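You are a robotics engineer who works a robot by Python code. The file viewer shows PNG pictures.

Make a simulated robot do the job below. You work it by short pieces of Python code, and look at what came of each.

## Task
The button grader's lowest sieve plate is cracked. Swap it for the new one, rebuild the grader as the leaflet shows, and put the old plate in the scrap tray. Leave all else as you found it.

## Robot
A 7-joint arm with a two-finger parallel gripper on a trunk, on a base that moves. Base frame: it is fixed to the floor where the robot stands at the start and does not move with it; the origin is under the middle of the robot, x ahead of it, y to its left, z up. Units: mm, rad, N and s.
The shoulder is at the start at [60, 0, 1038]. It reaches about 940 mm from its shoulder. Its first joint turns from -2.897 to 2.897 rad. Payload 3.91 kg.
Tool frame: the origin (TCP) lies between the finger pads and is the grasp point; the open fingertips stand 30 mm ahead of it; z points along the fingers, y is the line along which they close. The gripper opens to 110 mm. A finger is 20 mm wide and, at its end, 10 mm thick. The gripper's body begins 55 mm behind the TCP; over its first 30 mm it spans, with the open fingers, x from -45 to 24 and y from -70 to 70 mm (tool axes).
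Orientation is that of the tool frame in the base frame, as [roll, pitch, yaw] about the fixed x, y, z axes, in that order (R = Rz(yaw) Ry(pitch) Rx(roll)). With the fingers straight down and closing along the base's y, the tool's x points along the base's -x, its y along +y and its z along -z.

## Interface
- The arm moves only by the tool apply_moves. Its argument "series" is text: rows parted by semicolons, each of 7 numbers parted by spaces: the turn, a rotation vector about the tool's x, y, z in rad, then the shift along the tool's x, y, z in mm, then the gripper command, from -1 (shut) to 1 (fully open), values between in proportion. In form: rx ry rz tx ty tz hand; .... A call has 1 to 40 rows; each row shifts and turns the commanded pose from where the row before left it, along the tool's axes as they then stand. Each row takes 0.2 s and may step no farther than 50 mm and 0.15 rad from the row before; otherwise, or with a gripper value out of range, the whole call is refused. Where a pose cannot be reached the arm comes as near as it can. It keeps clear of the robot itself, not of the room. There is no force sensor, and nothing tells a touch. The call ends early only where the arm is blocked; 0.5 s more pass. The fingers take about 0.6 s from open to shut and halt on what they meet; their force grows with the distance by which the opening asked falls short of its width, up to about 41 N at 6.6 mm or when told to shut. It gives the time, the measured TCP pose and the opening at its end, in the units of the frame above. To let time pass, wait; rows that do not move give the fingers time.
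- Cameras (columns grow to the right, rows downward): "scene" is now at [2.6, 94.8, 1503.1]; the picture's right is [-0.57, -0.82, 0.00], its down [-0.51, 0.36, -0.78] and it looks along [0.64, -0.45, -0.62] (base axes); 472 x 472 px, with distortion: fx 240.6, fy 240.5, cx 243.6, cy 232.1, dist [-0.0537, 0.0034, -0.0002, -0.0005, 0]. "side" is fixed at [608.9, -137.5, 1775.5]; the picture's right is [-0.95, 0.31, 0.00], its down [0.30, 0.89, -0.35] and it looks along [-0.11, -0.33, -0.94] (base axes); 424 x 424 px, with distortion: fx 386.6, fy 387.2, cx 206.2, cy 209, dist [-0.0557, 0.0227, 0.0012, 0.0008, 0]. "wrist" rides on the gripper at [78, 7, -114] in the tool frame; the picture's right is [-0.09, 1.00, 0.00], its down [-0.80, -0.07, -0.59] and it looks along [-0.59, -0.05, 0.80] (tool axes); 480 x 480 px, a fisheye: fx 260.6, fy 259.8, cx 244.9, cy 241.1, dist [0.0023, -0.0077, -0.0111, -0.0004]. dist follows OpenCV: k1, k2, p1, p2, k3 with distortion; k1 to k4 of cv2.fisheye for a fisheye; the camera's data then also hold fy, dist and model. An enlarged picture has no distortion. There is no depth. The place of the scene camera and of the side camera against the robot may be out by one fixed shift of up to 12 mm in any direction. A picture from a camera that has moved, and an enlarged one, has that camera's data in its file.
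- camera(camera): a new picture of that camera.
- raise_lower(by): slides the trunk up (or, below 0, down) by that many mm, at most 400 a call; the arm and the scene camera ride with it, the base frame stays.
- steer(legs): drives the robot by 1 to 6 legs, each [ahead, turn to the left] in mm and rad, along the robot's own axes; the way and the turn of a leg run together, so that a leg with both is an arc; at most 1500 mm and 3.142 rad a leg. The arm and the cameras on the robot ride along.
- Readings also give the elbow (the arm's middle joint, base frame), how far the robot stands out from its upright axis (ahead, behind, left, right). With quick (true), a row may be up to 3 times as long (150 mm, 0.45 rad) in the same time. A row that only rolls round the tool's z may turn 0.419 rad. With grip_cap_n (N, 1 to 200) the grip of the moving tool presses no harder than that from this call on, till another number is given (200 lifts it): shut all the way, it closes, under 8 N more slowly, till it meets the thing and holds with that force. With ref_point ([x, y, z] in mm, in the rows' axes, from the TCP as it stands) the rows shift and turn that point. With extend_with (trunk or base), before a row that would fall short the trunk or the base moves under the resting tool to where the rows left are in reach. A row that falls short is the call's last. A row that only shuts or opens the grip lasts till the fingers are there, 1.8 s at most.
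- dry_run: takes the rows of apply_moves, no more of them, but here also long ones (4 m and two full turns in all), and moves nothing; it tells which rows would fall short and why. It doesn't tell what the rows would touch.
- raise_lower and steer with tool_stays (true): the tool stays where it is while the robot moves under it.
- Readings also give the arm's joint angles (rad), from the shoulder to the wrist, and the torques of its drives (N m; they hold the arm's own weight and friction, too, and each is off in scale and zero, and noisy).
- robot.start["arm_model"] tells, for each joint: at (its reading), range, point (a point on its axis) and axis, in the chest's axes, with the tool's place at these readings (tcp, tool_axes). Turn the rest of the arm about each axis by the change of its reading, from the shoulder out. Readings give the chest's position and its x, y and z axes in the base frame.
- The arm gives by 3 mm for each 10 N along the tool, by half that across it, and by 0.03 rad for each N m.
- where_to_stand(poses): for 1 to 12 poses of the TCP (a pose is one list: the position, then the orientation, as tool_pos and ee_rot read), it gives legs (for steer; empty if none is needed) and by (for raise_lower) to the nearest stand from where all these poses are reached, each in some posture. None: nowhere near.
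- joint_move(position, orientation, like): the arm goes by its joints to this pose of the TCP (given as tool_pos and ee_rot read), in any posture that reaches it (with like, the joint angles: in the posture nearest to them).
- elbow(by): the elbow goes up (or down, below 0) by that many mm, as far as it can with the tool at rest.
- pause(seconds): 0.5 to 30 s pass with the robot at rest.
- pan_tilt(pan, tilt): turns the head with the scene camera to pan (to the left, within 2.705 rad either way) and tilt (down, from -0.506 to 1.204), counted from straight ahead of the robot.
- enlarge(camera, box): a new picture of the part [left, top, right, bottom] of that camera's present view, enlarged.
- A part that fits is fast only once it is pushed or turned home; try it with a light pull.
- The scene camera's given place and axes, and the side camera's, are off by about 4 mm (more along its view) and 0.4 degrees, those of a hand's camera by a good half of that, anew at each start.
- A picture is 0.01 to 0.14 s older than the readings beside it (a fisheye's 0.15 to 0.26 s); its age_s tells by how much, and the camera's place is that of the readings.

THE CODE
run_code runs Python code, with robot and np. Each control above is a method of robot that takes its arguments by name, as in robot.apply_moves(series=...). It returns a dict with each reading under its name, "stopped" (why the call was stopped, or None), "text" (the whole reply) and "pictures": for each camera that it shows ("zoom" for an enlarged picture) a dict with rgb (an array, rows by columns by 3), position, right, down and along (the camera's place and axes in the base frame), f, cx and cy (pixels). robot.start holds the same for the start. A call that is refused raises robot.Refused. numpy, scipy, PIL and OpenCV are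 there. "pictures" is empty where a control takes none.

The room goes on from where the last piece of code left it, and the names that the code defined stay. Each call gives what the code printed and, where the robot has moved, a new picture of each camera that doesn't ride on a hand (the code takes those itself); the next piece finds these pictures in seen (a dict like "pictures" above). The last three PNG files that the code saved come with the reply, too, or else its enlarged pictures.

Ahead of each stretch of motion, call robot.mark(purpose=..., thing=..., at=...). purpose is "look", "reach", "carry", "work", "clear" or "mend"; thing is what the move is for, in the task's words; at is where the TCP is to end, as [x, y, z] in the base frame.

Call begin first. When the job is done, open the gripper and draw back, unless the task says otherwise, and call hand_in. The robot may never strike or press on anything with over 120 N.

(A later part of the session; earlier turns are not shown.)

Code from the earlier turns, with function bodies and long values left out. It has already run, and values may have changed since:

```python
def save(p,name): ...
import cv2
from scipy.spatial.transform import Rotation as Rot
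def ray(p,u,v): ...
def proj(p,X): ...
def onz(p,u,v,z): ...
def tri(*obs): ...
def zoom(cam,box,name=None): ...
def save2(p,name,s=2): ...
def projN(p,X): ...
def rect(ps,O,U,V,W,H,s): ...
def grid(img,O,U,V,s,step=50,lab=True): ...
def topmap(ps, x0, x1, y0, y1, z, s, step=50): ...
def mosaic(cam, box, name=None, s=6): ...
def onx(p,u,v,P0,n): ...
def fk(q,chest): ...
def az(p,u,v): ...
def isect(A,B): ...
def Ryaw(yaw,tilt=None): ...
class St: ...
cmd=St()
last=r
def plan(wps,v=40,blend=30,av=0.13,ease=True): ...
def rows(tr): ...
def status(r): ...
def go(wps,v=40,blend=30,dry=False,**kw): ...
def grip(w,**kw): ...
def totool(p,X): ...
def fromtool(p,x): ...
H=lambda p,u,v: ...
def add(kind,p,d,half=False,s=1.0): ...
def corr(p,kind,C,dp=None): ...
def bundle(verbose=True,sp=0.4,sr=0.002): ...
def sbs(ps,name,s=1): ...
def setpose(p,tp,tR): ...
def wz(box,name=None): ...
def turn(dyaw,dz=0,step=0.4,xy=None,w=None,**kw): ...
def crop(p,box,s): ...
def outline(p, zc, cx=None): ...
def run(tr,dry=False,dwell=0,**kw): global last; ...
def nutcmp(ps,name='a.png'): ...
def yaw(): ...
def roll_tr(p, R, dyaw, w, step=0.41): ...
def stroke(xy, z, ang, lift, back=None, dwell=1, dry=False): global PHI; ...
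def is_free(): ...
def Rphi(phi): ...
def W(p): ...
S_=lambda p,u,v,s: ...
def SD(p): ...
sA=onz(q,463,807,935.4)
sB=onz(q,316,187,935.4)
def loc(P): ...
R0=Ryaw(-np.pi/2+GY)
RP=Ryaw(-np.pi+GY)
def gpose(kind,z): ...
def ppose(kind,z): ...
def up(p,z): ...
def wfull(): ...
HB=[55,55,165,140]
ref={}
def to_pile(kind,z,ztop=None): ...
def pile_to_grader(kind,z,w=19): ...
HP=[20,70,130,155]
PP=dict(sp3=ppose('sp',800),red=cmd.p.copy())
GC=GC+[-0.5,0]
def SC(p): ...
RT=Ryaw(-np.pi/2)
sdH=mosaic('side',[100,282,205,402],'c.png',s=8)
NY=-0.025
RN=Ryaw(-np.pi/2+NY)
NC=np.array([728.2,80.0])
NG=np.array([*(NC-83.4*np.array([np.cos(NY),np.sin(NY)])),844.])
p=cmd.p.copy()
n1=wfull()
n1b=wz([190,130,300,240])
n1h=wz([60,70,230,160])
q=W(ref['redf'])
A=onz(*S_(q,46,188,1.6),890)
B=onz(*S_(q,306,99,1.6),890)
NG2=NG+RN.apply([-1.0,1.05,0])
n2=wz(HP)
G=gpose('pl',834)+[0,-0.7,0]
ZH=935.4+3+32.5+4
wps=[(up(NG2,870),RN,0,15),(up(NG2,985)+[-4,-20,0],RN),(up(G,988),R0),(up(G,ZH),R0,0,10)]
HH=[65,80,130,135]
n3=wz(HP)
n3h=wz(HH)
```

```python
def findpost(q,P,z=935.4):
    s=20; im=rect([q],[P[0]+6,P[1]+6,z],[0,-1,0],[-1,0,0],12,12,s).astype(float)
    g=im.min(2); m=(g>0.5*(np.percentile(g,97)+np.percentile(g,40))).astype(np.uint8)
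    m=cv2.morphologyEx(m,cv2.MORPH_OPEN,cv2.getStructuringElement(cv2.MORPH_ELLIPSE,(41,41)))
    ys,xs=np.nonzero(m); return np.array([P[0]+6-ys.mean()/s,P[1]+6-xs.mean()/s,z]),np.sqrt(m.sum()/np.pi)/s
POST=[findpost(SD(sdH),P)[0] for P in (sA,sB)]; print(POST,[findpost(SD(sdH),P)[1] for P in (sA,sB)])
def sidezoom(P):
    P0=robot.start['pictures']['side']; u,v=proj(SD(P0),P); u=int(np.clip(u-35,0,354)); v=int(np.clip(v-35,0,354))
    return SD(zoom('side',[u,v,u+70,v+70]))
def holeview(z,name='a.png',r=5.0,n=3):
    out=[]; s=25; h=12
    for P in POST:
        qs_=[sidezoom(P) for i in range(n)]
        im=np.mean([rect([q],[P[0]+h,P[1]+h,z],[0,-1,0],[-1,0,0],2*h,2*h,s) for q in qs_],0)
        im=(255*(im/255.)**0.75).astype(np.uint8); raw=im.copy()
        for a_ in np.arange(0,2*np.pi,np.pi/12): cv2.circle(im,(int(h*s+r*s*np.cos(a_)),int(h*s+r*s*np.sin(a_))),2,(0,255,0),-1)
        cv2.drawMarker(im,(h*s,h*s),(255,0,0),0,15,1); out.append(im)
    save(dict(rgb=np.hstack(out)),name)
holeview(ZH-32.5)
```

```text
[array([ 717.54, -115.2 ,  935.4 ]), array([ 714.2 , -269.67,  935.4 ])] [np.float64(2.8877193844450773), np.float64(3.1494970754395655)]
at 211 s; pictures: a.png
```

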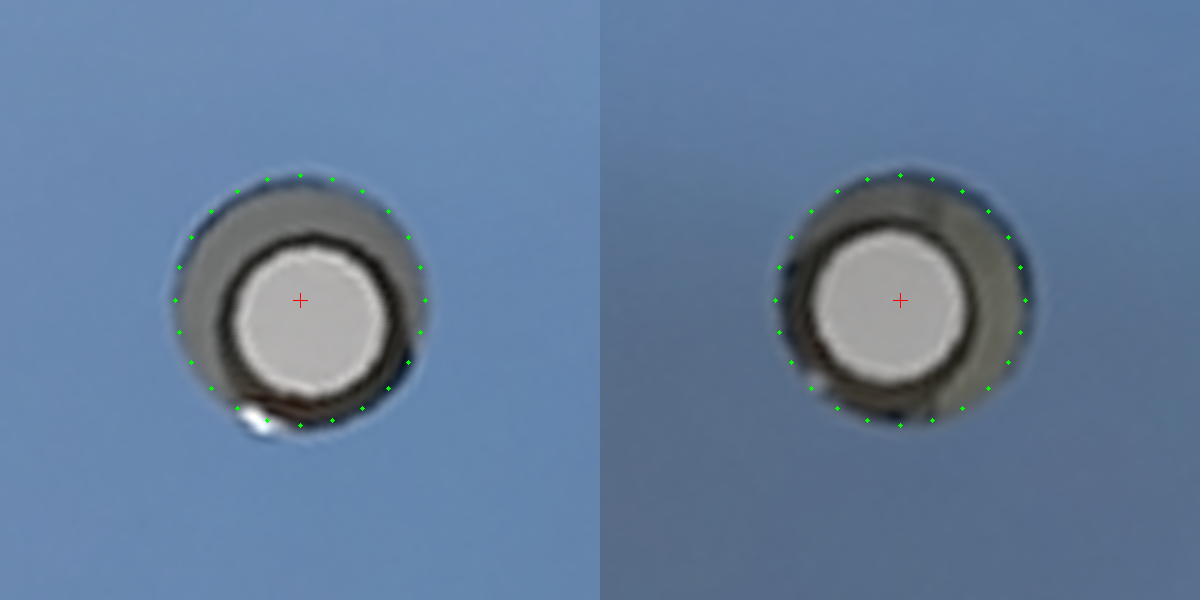

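```python
G=up(cmd.p,866.3)
go([(up(G,ZH-14),R0,0,5),(up(G,880),R0,0,18),(G,R0,0,7)],v=18,blend=0,dwell=1)
f=wfull(); sc=mosaic('scene',[170,255,245,330],s=10); sbs([ref['oldf'],f],'a.png',1.6); save(sc,'b.png')
```

```text
t 212.9 pos [ 630.5 -190.2  867.7] err [-2.02  1.33  1.4 ] rot err mrad [-0.04 -1.59 -4.2 ] w 3.3 elbow [491.7, -177.7, 1395.2] chest z 1157.5 stopped None
   q [0.497, 0.803, 0.206, 2.077, -0.506, 0.309, -1.513] tau [0.25, -18.39, 1.8, -3.35, 0.0, 0.18, 0.01]
at 213 s; pictures: scene, side, a.png, b.png
```

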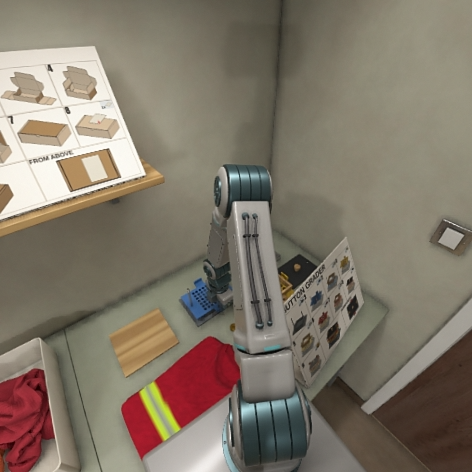

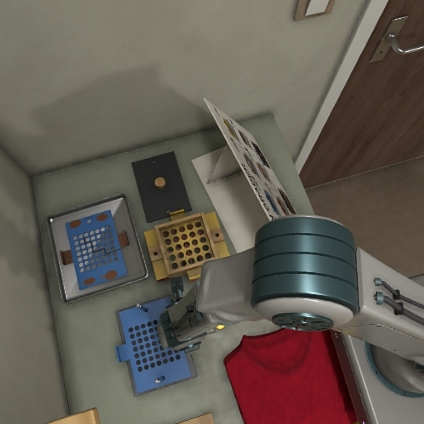

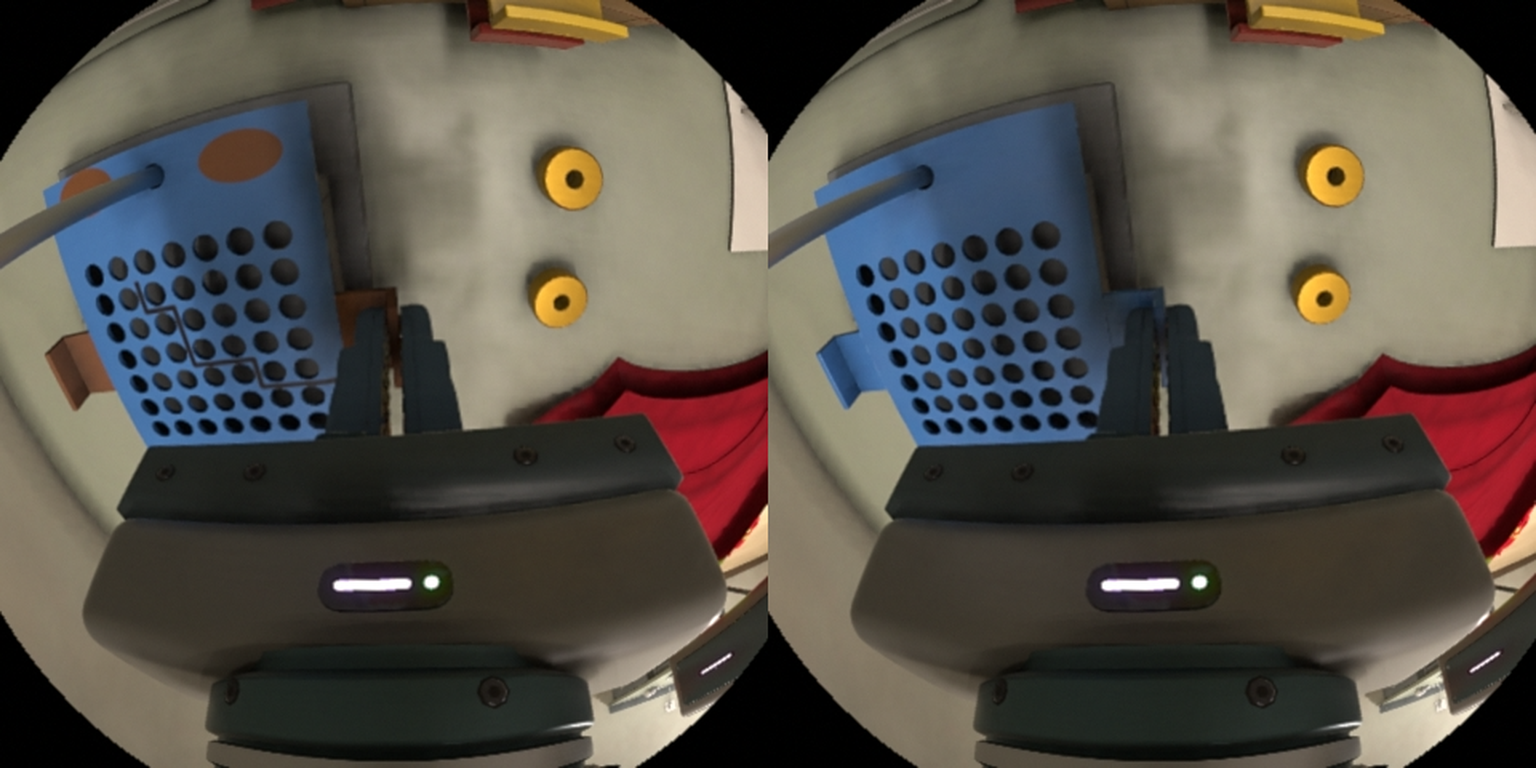

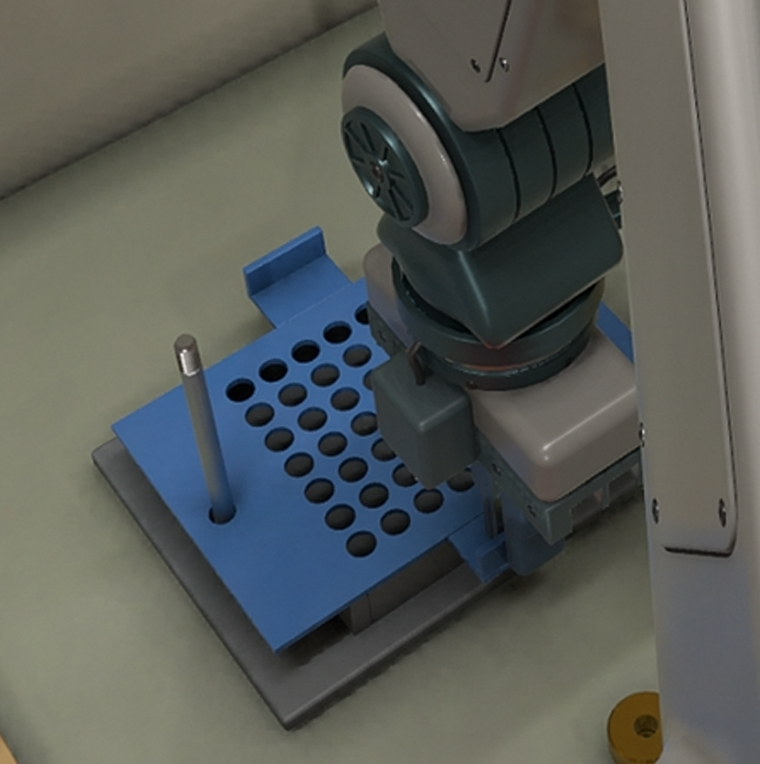

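```python
robot.mark(purpose='clear',thing='new sieve plate',at=list(up(cmd.p,900)))
grip(16)
def grader_to_pile(P,w):
    p=cmd.p.copy(); zt=max(p[2]+42,P[2]+42)
    wps=[(up(p,p[2]+28),R0,cmd.w,25),(up(0.8*p+0.2*P,zt),Rphi(-0.35),w),(up(P,zt),RP),(up(P,P[2]+22),RP),(P,RP,w,12)]
    return plan(wps,v=45,blend=[8,30,14,3])
P=PP['sp1']+[0,0,0.5]
robot.mark(purpose='reach',thing='lowest spacer',at=list(P))
tr=grader_to_pile(P,18); run(tr,dry=True); run(tr,dwell=1)
f=wfull(); b=wz([190,160,300,270]); h=wz(HB); sbs([f,b],'a.png',1.6); sbs([ref['sp1'],h],'b.png',1.4)
```

```text
t 213.7 pos [ 630.5 -190.3  867.6] err [-2.02  1.23  1.3 ] rot err mrad [-0.04 -1.59 -4.2 ] w 16.3 elbow [491.7, -177.7, 1395.2] chest z 1157.5 stopped None
   q [0.497, 0.803, 0.208, 2.075, -0.506, 0.309, -1.515] tau [-0.41, -19.41, 1.85, -3.58, 0.01, -0.18, 0.01]
18 rows; every row is in reach
t 217.7 pos [ 574.4 -325.9  891.4] err [-1.75  1.41 -0.4 ] rot err mrad [ 1.5  -5.03  2.41] w 18.0 elbow [454.4, -206.4, 1405.9] chest z 1157.3 stopped None
   q [0.625, 0.764, -0.033, 1.99, 0.07, 0.386, -0.796] tau [0.25, -19.88, 0.56, -4.62, -0.05, -0.22, -0.06]
at 218 s; pictures: scene, side, a.png, b.png
```

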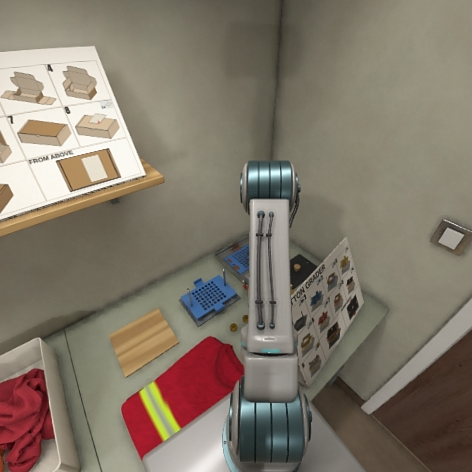

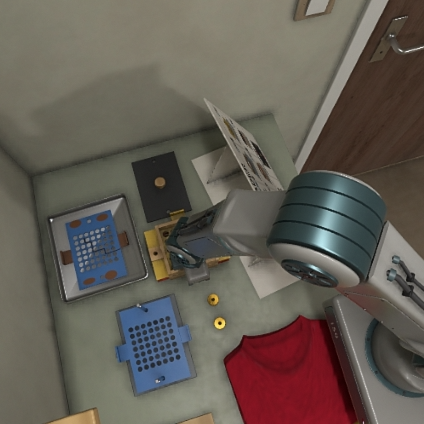

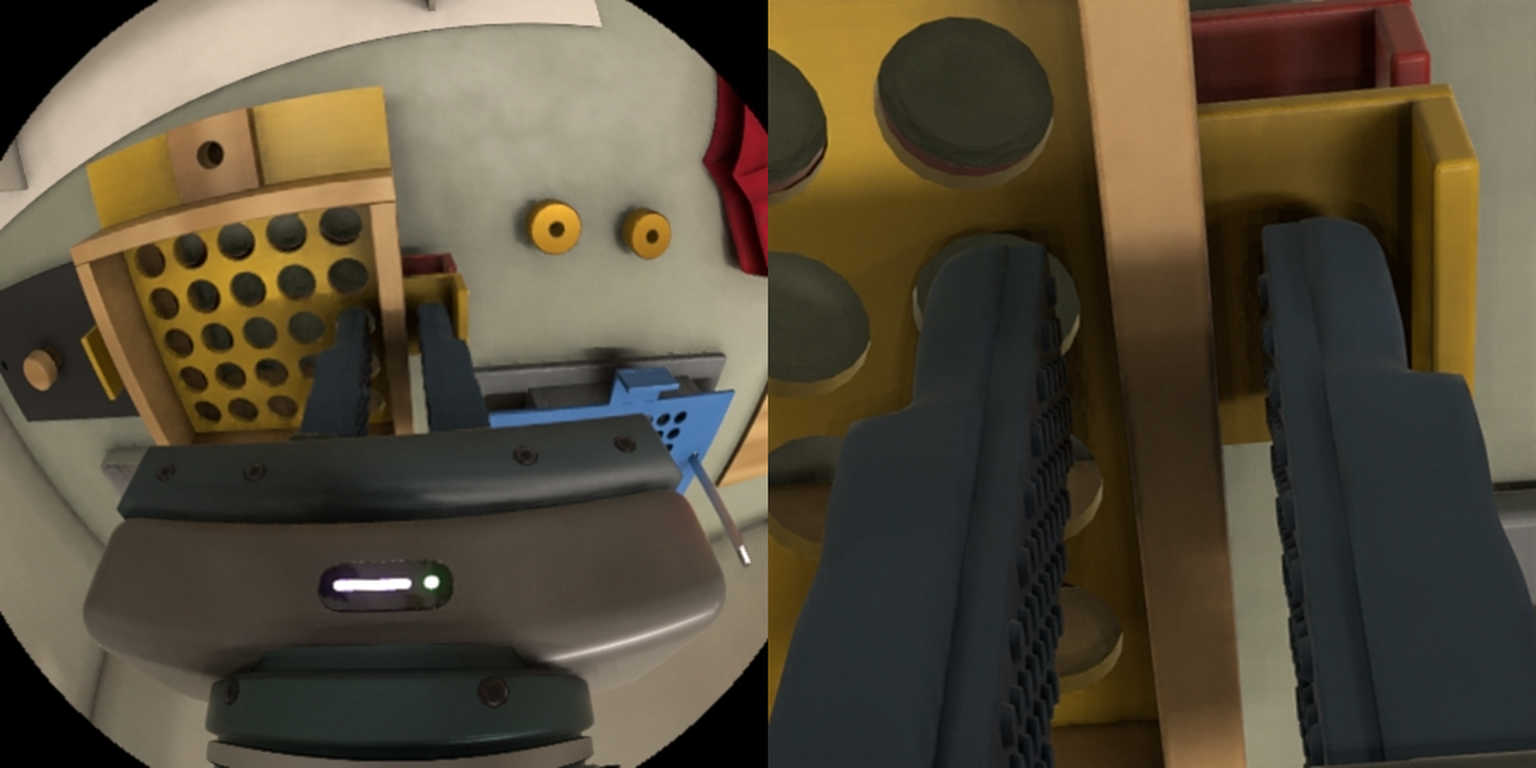

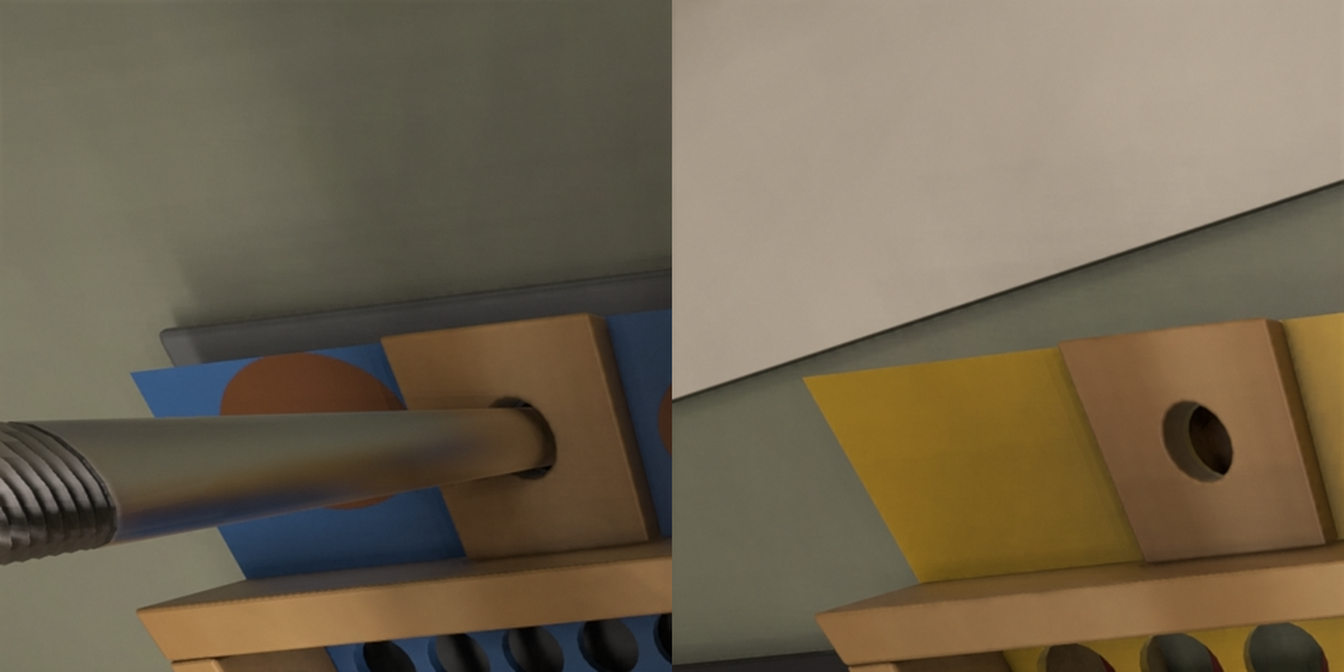

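```python
def from_pile(kind,G):
    p=cmd.p.copy(); zh=935.4+4+(36 if kind=='sp' else 35.5)
    wps=[(up(p,p[2]+14),RP,0,12),(up(p,max(p[2]+24,935)),RP,0),(up(p,986)+[5,8,0],Rphi(-1.45)),(up(G,zh+11),R0),(up(G,zh),R0,0,8)]
    return plan(wps,v=42,blend=[0,8,25,6])
grip(0); assert 5<last['width']<9
G=gpose('sp',834)+[0,-0.3,0]
robot.mark(purpose='carry',thing='lowest spacer',at=list(G))
tr=from_pile('sp',G); run(tr,dry=True); run(tr,dwell=2)
holeview(cmd.p[2]-26); h=wz(HB); sbs([ref['sp1'],h],'b.png',1.4)
```

```text
t 218.7 pos [ 574.3 -326.   891.4] err [-1.85  1.31 -0.4 ] rot err mrad [ 1.5  -5.03  2.41] w 7.2 elbow [454.4, -206.4, 1405.9] chest z 1157.3 stopped None
   q [0.625, 0.764, -0.033, 1.99, 0.07, 0.384, -0.796] tau [0.05, -19.66, 0.54, -4.34, 0.03, -0.04, -0.04]
18 rows; every row is in reach
t 223.1 pos [ 656.5 -190.7  973.4] err [-1.71  0.95 -2.  ] rot err mrad [5.03 1.49 0.8 ] w 7.2 elbow [438.5, -159.5, 1452.0] chest z 1157.3 stopped None
   q [0.579, 0.597, 0.342, 2.014, -0.34, 0.586, -1.658] tau [-0.35, -17.76, 2.42, -5.96, 0.03, -0.16, -0.02]
at 223 s; pictures: scene, side, a.png, b.png
```

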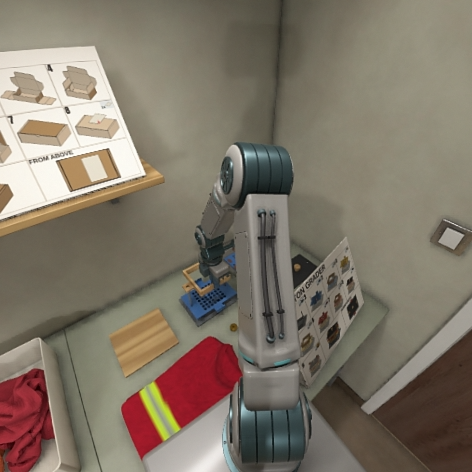

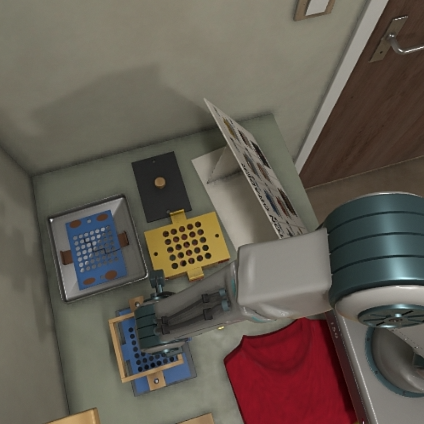

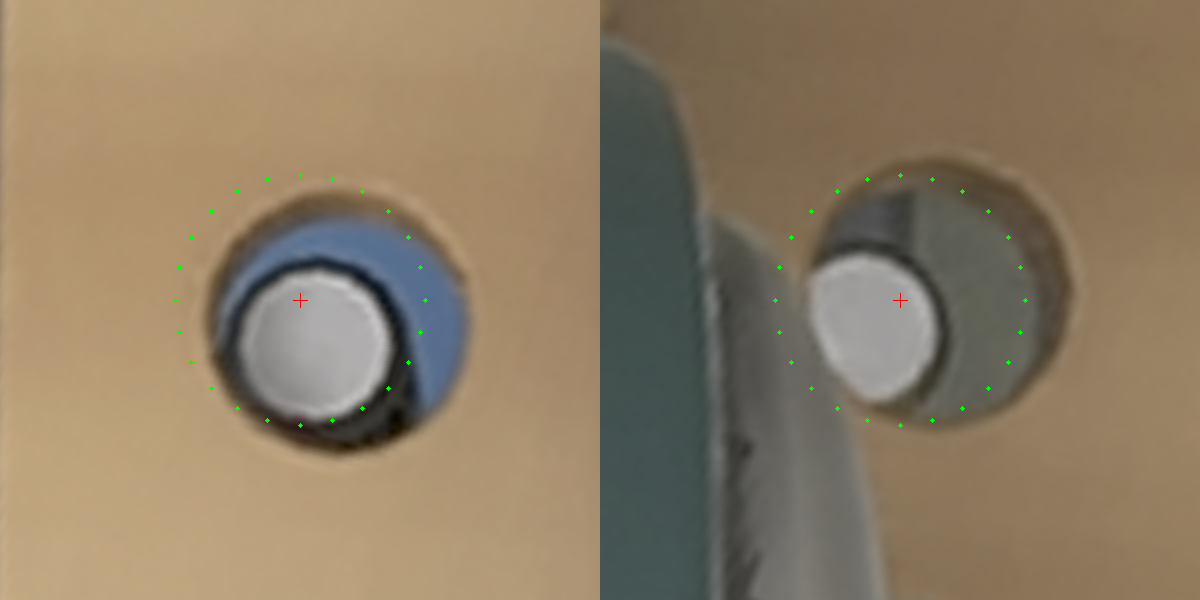

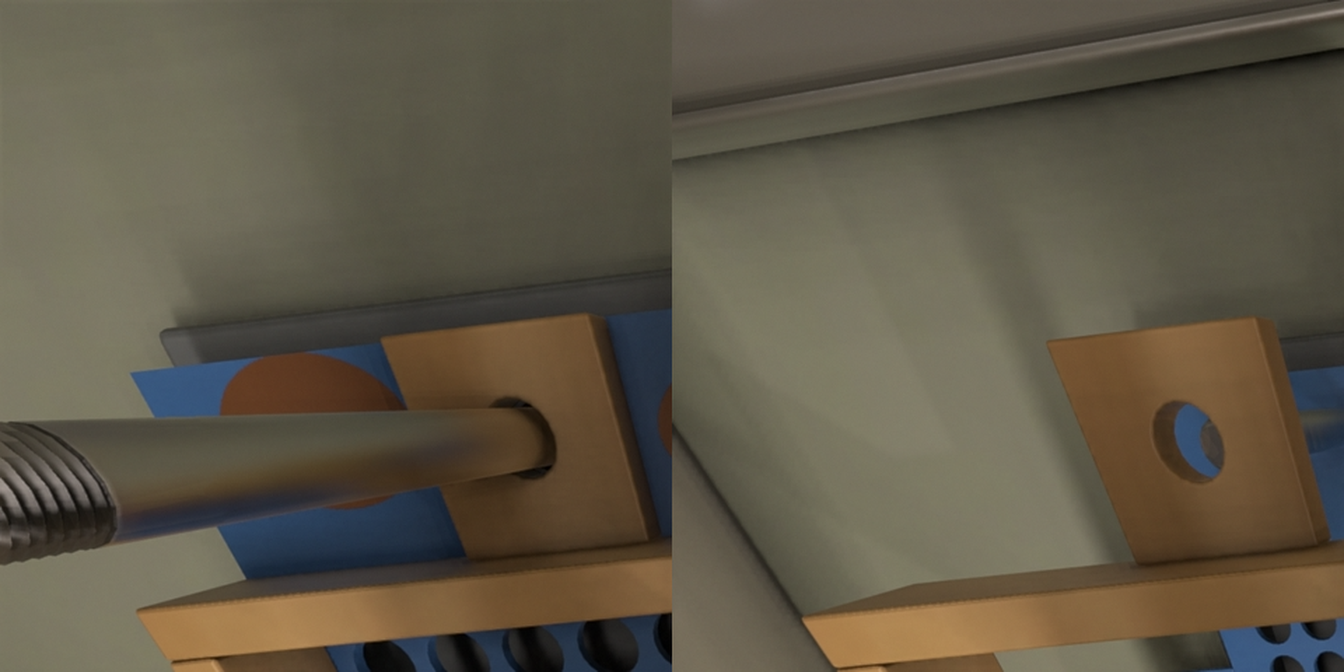

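```python
def fix(uvA,uvB,s=25):
    # hole centres in the two panels -> corrected pose
    eA=np.array([-(uvA[1]-300),-(uvA[0]-300)])/s; eB=np.array([-(uvB[1]-300),-(uvB[0]-900)])/s
    dth=(eA[0]-eB[0])/155.; e=(eA+eB)/2; c=np.array([*GC,0]); dR=Rot.from_rotvec([0,0,dth])
    p=cmd.p.copy(); p=dR.apply(p-c)+c; p[:2]-=e
    print('e',e,'dth',dth); return p,dR*cmd.R
p,R=fix((340,321),(941,294))
run([((cmd.p+p)/2+[0,0,-0.7],R,0),(p+[0,0,-2],R,0)],dwell=1)
holeview(cmd.p[2]-26)
```

```text
e [-0.3  -1.62] dth -0.006967741935483871
t 223.7 pos [ 656.5 -189.5  973.4] err [-2.02  0.12  0.  ] rot err mrad [ 6.01  0.43 -1.23] w 7.2 elbow [434.7, -156.2, 1452.0] chest z 1157.3 stopped None
   q [0.574, 0.597, 0.339, 2.016, -0.339, 0.585, -1.648] tau [-0.59, -17.77, 2.12, -5.53, -0.07, -0.26, 0.02]
at 224 s; pictures: scene, side, a.png
```

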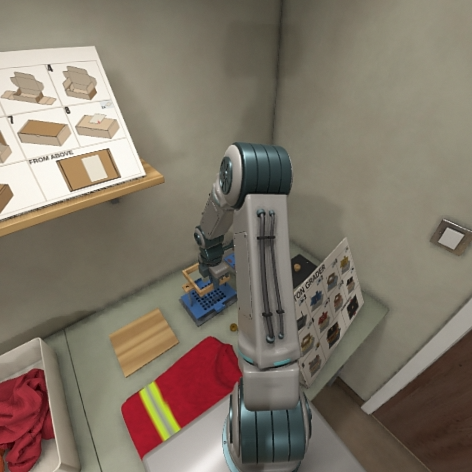

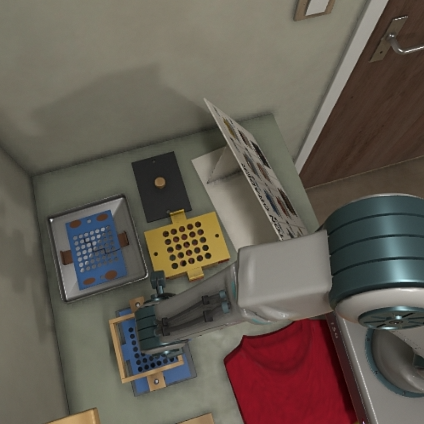

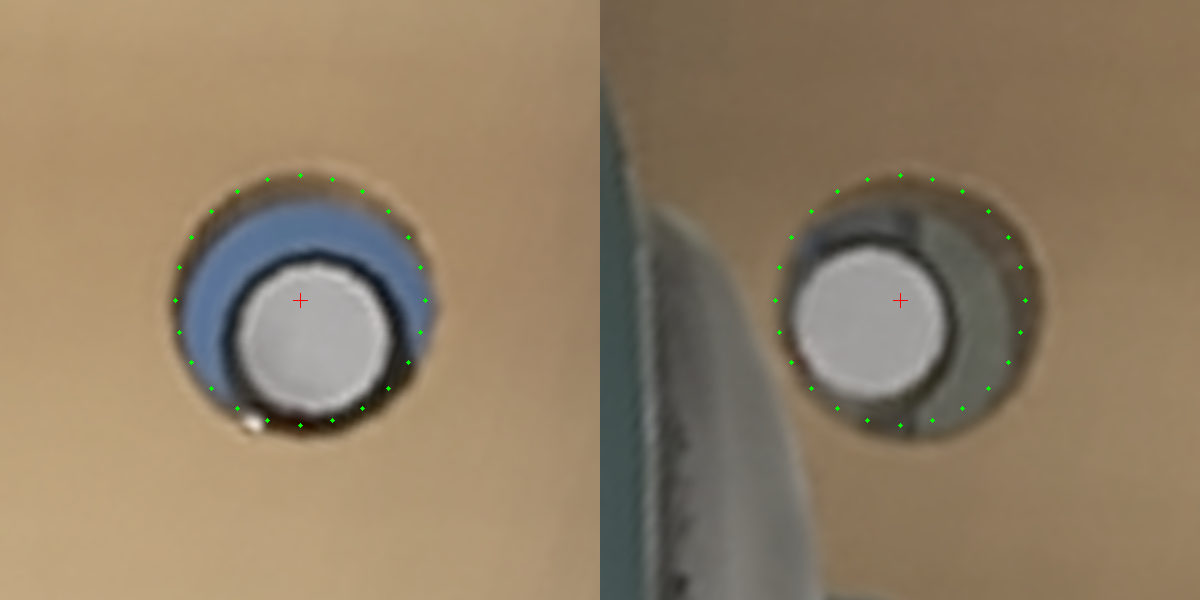

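```python
def insert(zend,dy=0.0,first=14):
    p=cmd.p.copy(); G=up(p,zend)+[0,dy,0]; z1=p[2]-first; z2=min(z1-1,zend+12)
    go([(up(p,z1),None,0,5),(up(G,z2),None,0,18),(G,None,0,7)],v=18,blend=0,dwell=1)
insert(870,-0.4)
f=wfull(); sc=mosaic('scene',[170,255,245,330],s=10); sbs([ref['sp1f'],f],'a.png',1.6); save(sc,'b.png')
```

```text
t 226.0 pos [ 656.6 -188.3  869.8] err [-1.92  1.72 -0.2 ] rot err mrad [ 2.93 -2.68 -2.24] w 7.3 elbow [501.1, -174.2, 1389.3] chest z 1157.4 stopped None
   q [0.469, 0.822, 0.211, 1.997, -0.442, 0.365, -1.552] tau [-0.08, -19.08, 2.0, -3.44, -0.09, -0.22, -0.05]
at 226 s; pictures: scene, side, a.png, b.png
```

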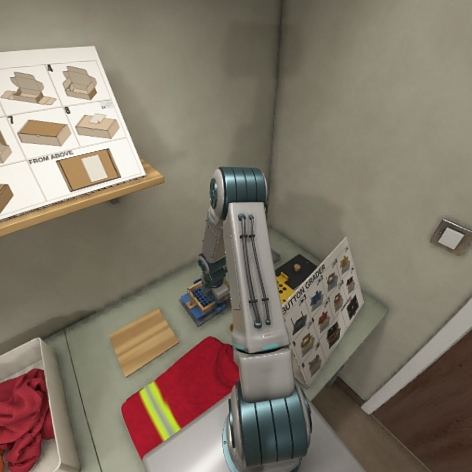

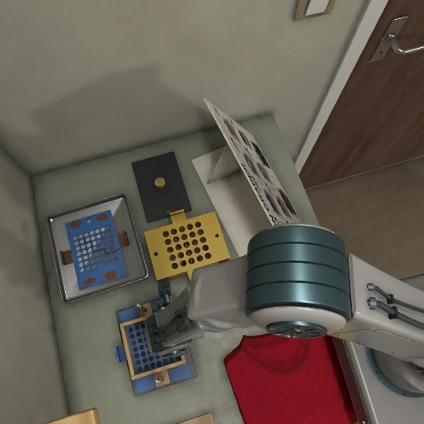

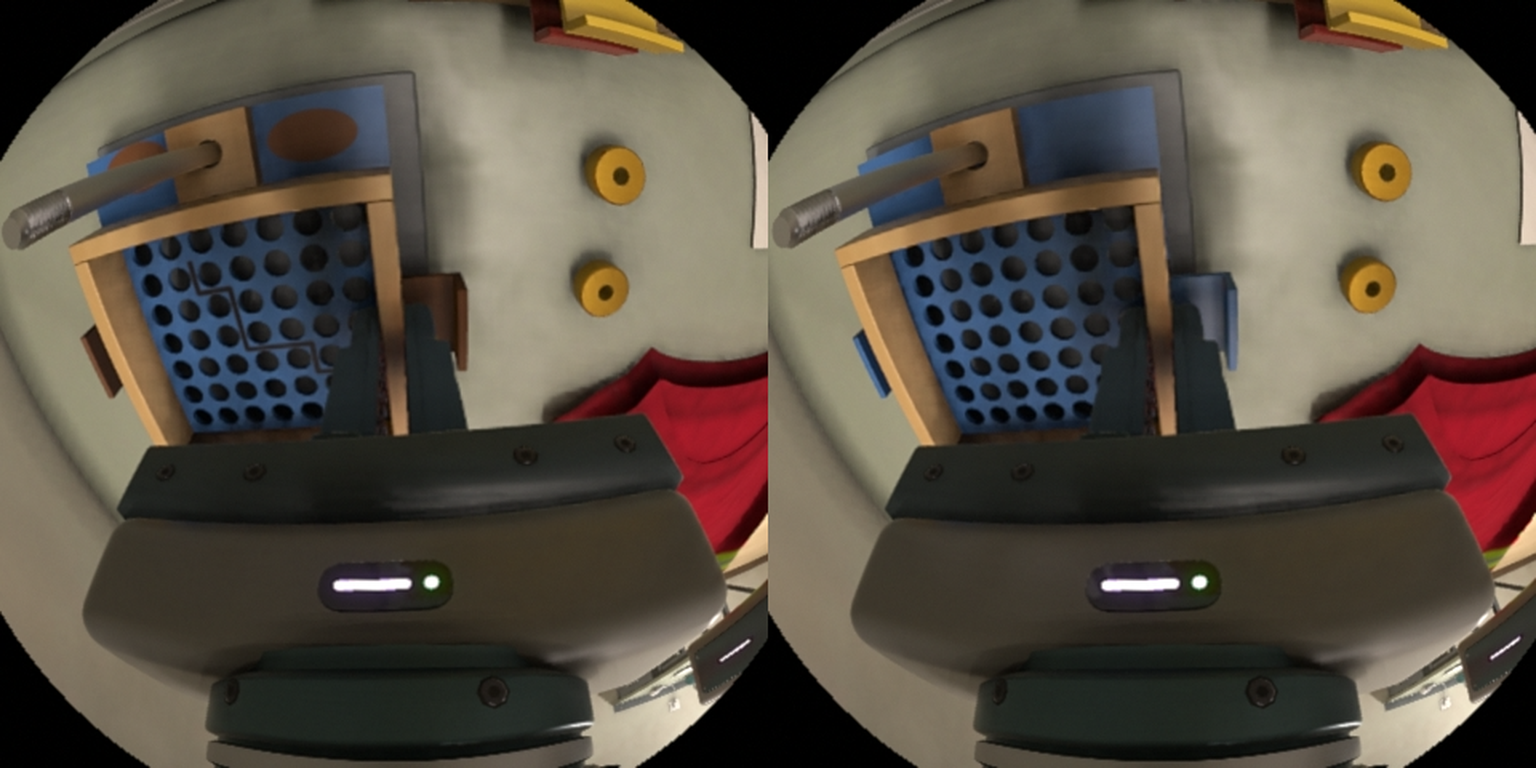

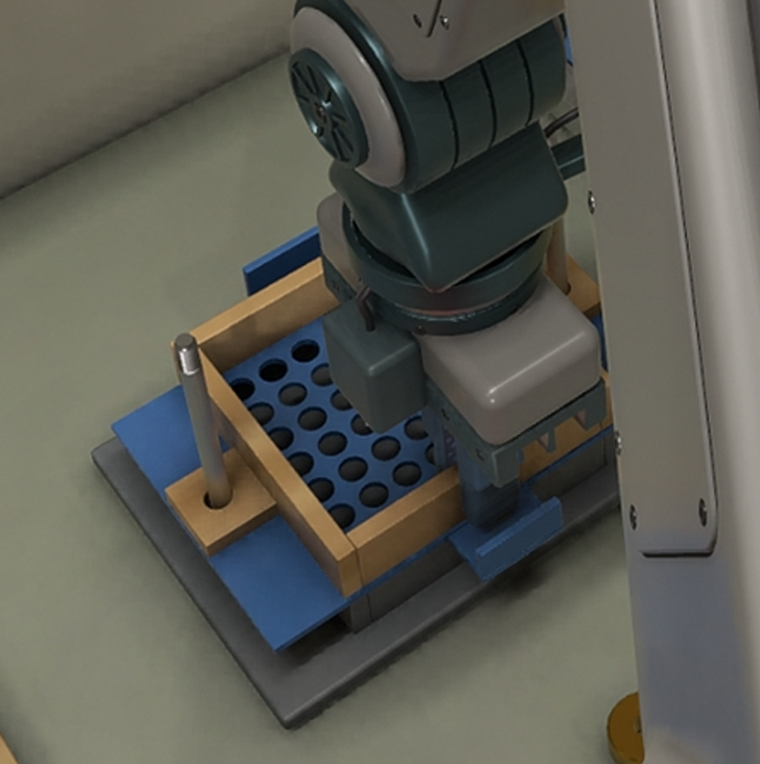

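```python
SPH=(cmd.p+[0,0.4,0],cmd.R)
robot.mark(purpose='clear',thing='lowest spacer',at=list(up(cmd.p,900)))
grip(18)
P=PP['yel']+[0,0,0.5]
robot.mark(purpose='reach',thing='yellow sieve plate',at=list(P))
tr=grader_to_pile(P,16); run(tr,dwell=1)
f=wfull(); b=wz([190,160,300,270]); h=wz(HP); sbs([f,b],'a.png',1.6); sbs([n2,ref['yel'],h],'b.png',1.3)
```

```text
t 226.6 pos [ 657.2 -187.8  869.5] err [-1.32  2.22 -0.5 ] rot err mrad [ 2.93 -2.68 -2.24] w 17.6 elbow [498.9, -170.1, 1388.1] chest z 1157.3 stopped None
   q [0.469, 0.824, 0.211, 1.995, -0.442, 0.363, -1.552] tau [-0.5, -20.13, 1.91, -3.74, 0.0, -0.25, 0.01]
t 230.6 pos [ 575.6 -300.   886.2] err [-1.07  1.62 -2.1 ] rot err mrad [ 0.57 -1.01 -1.59] w 15.7 elbow [464.3, -192.0, 1404.3] chest z 1157.2 stopped None
   q [0.557, 0.756, -0.058, 2.044, 0.119, 0.342, -0.791] tau [0.2, -18.94, 0.43, -3.91, 0.05, -0.18, -0.06]
at 231 s; pictures: scene, side, a.png, b.png
```

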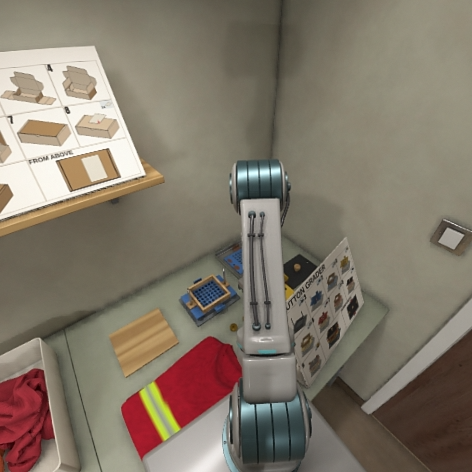

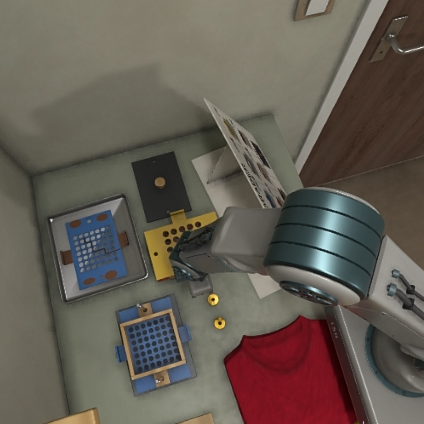

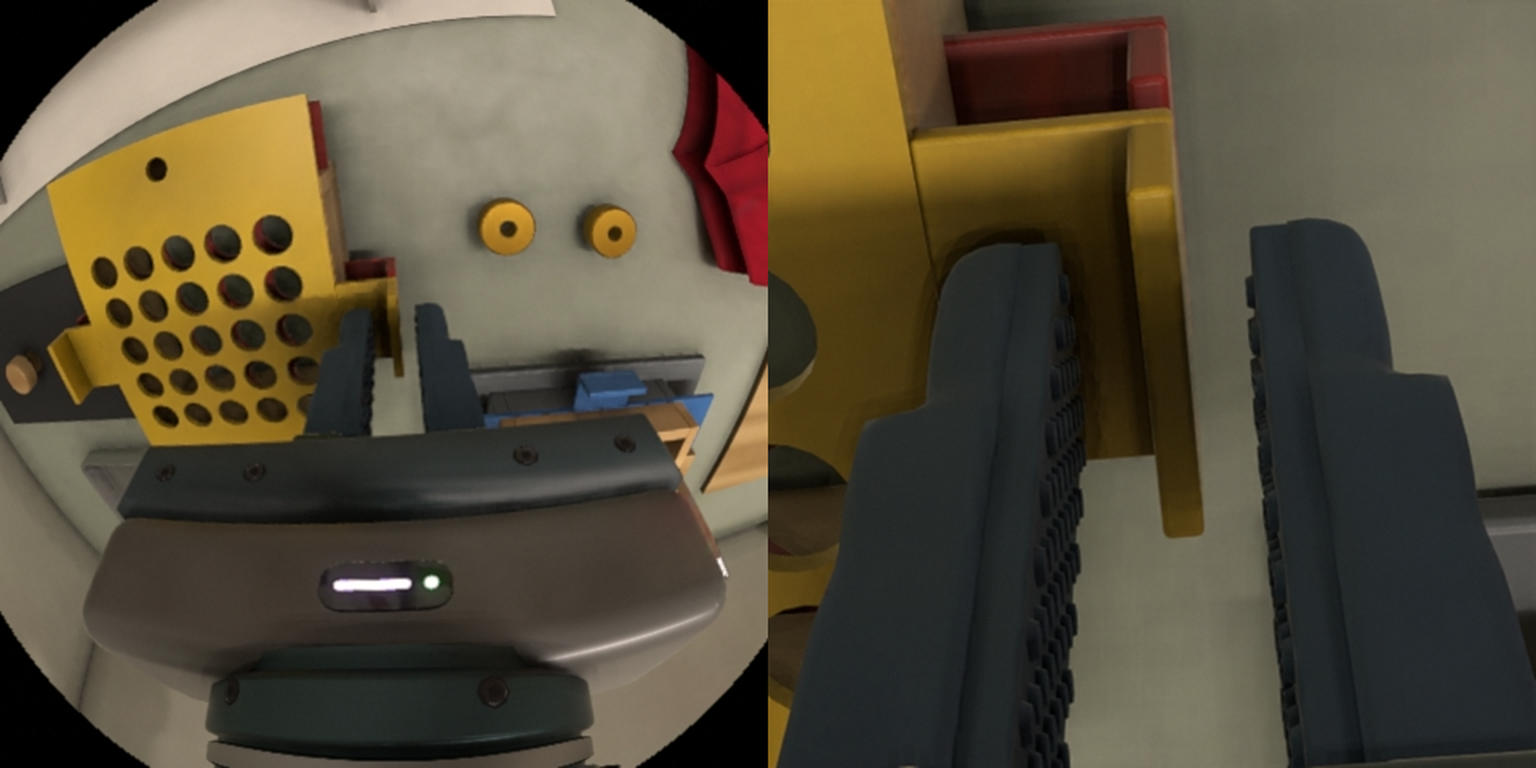

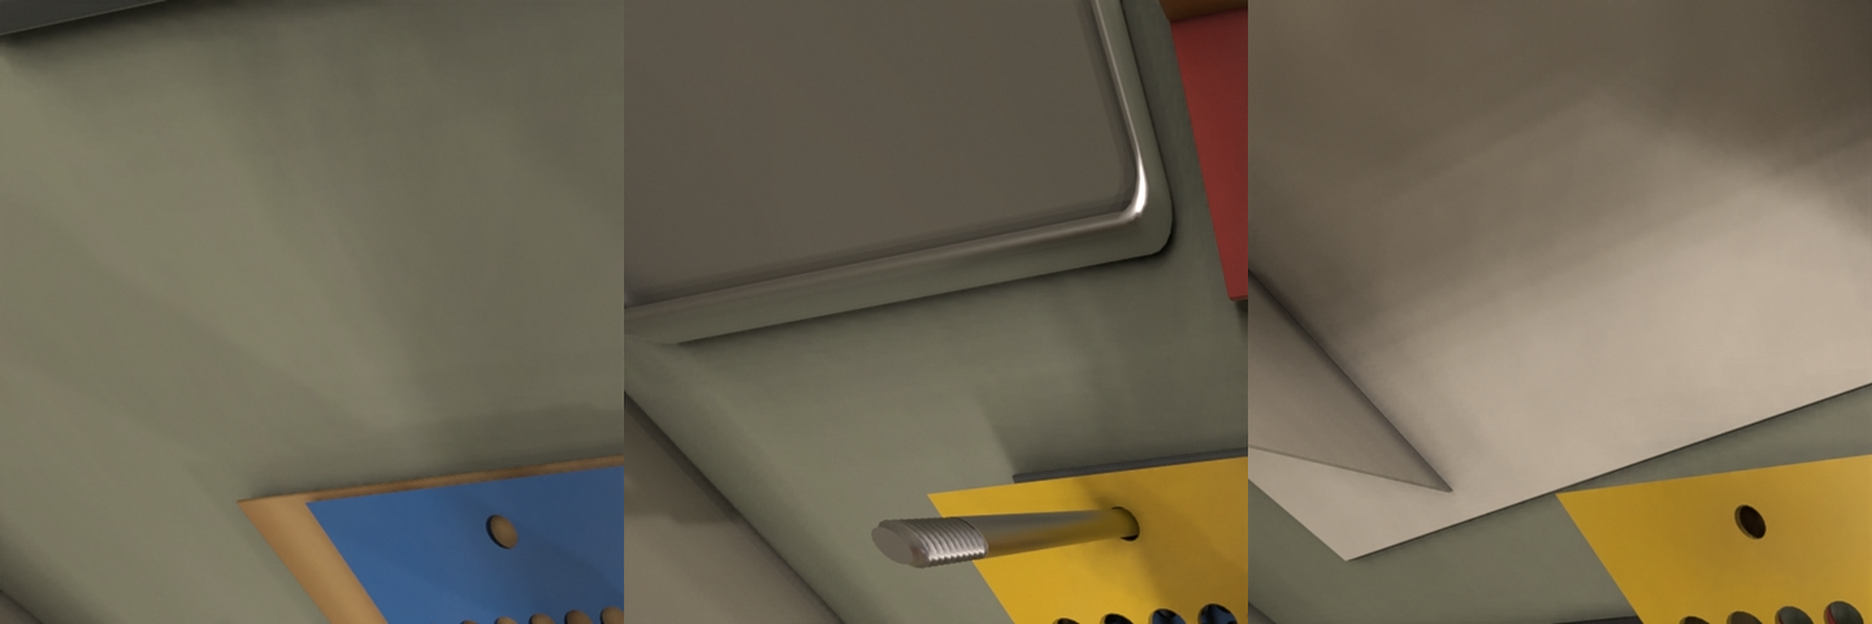

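```python
def from_pile(kind,G,R):
    p=cmd.p.copy(); zh=935.4+4+(36 if kind=='sp' else 35.5)
    wps=[(up(p,p[2]+14),RP,0,12),(up(p,max(p[2]+24,935)),RP,0),(up(p,986)+[5,8,0],Rphi(-1.45)),(up(G,zh+11),R),(up(G,zh),R,0,8)]
    return plan(wps,v=42,blend=[0,8,25,6])
grip(0); assert 2<last['width']<5
G=gpose('pl',862)+[0.2,2.6,0]
robot.mark(purpose='carry',thing='yellow sieve plate',at=list(G))
tr=from_pile('pl',G,Rphi(-0.004)); run(tr,dwell=2)
holeview(cmd.p[2]-32.5)
```

```text
t 231.1 pos [ 575.4 -299.7  886.7] err [-1.27  1.92 -1.6 ] rot err mrad [ 0.57 -1.01 -1.59] w 2.9 elbow [464.3, -192.0, 1404.3] chest z 1157.2 stopped None
   q [0.559, 0.754, -0.058, 2.044, 0.119, 0.344, -0.791] tau [-0.7, -18.81, -0.05, -4.09, -0.03, 0.0, 0.09]
t 235.3 pos [ 631.9 -186.8  973. ] err [-0.82  1.43 -1.9 ] rot err mrad [ 1.04  1.57 -5.2 ] w 2.9 elbow [427.1, -150.2, 1463.2] chest z 1157.2 stopped None
   q [0.565, 0.552, 0.302, 2.098, -0.314, 0.536, -1.676] tau [-0.56, -17.65, 1.66, -5.59, -0.05, -0.26, 0.02]
at 235 s; pictures: scene, side, a.png
```

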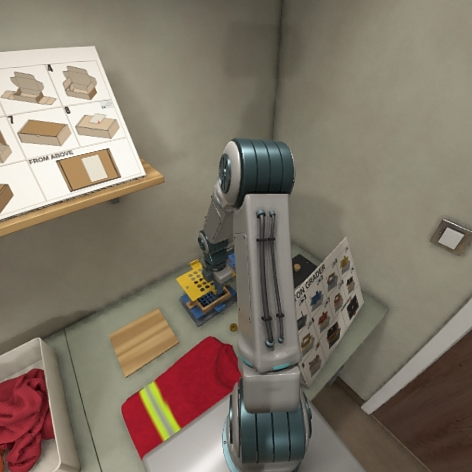

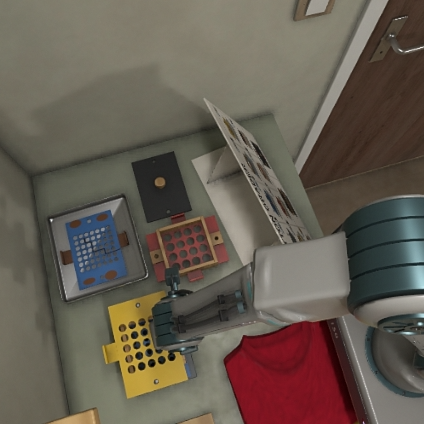

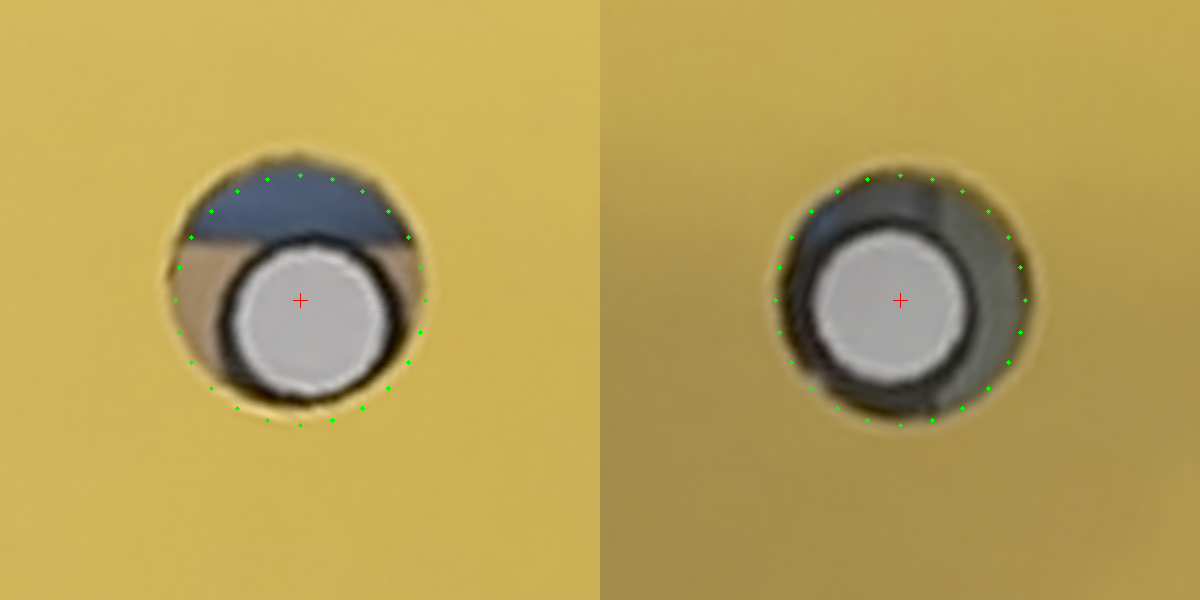

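```python
def insert(zend,pr=None,dy=0.0,first=14):
    p,R=pr if pr else (cmd.p.copy(),cmd.R); G=up(p,zend)+[0,dy,0]; z1=p[2]-first; z2=min(z1-1,zend+12)
    go([(up(p,p[2]-2.5),R,0,3),(up(p,z1),R,0,5),(up(G,z2),R,0,18),(G,R,0,7)],v=18,blend=0,dwell=1)
insert(894.2,fix((297,281),(905,295)),-0.3)
f=wfull(); sc=mosaic('scene',[170,255,245,330],s=10); sbs([ref['yelf'],f],'a.png',1.6); save(sc,'b.png')
```

```text
e [ 0.48 -0.04] dth 0.003612903225806452
t 237.5 pos [ 630.  -187.4  894.1] err [-2.22  1.39 -0.1 ] rot err mrad [ 0.9  -4.61 -2.82] w 2.9 elbow [479.3, -160.6, 1418.2] chest z 1157.3 stopped None
   q [0.476, 0.73, 0.187, 2.094, -0.365, 0.344, -1.639] tau [-0.41, -18.31, 1.54, -4.27, 0.02, -0.1, -0.03]
at 238 s; pictures: scene, side, a.png, b.png
```

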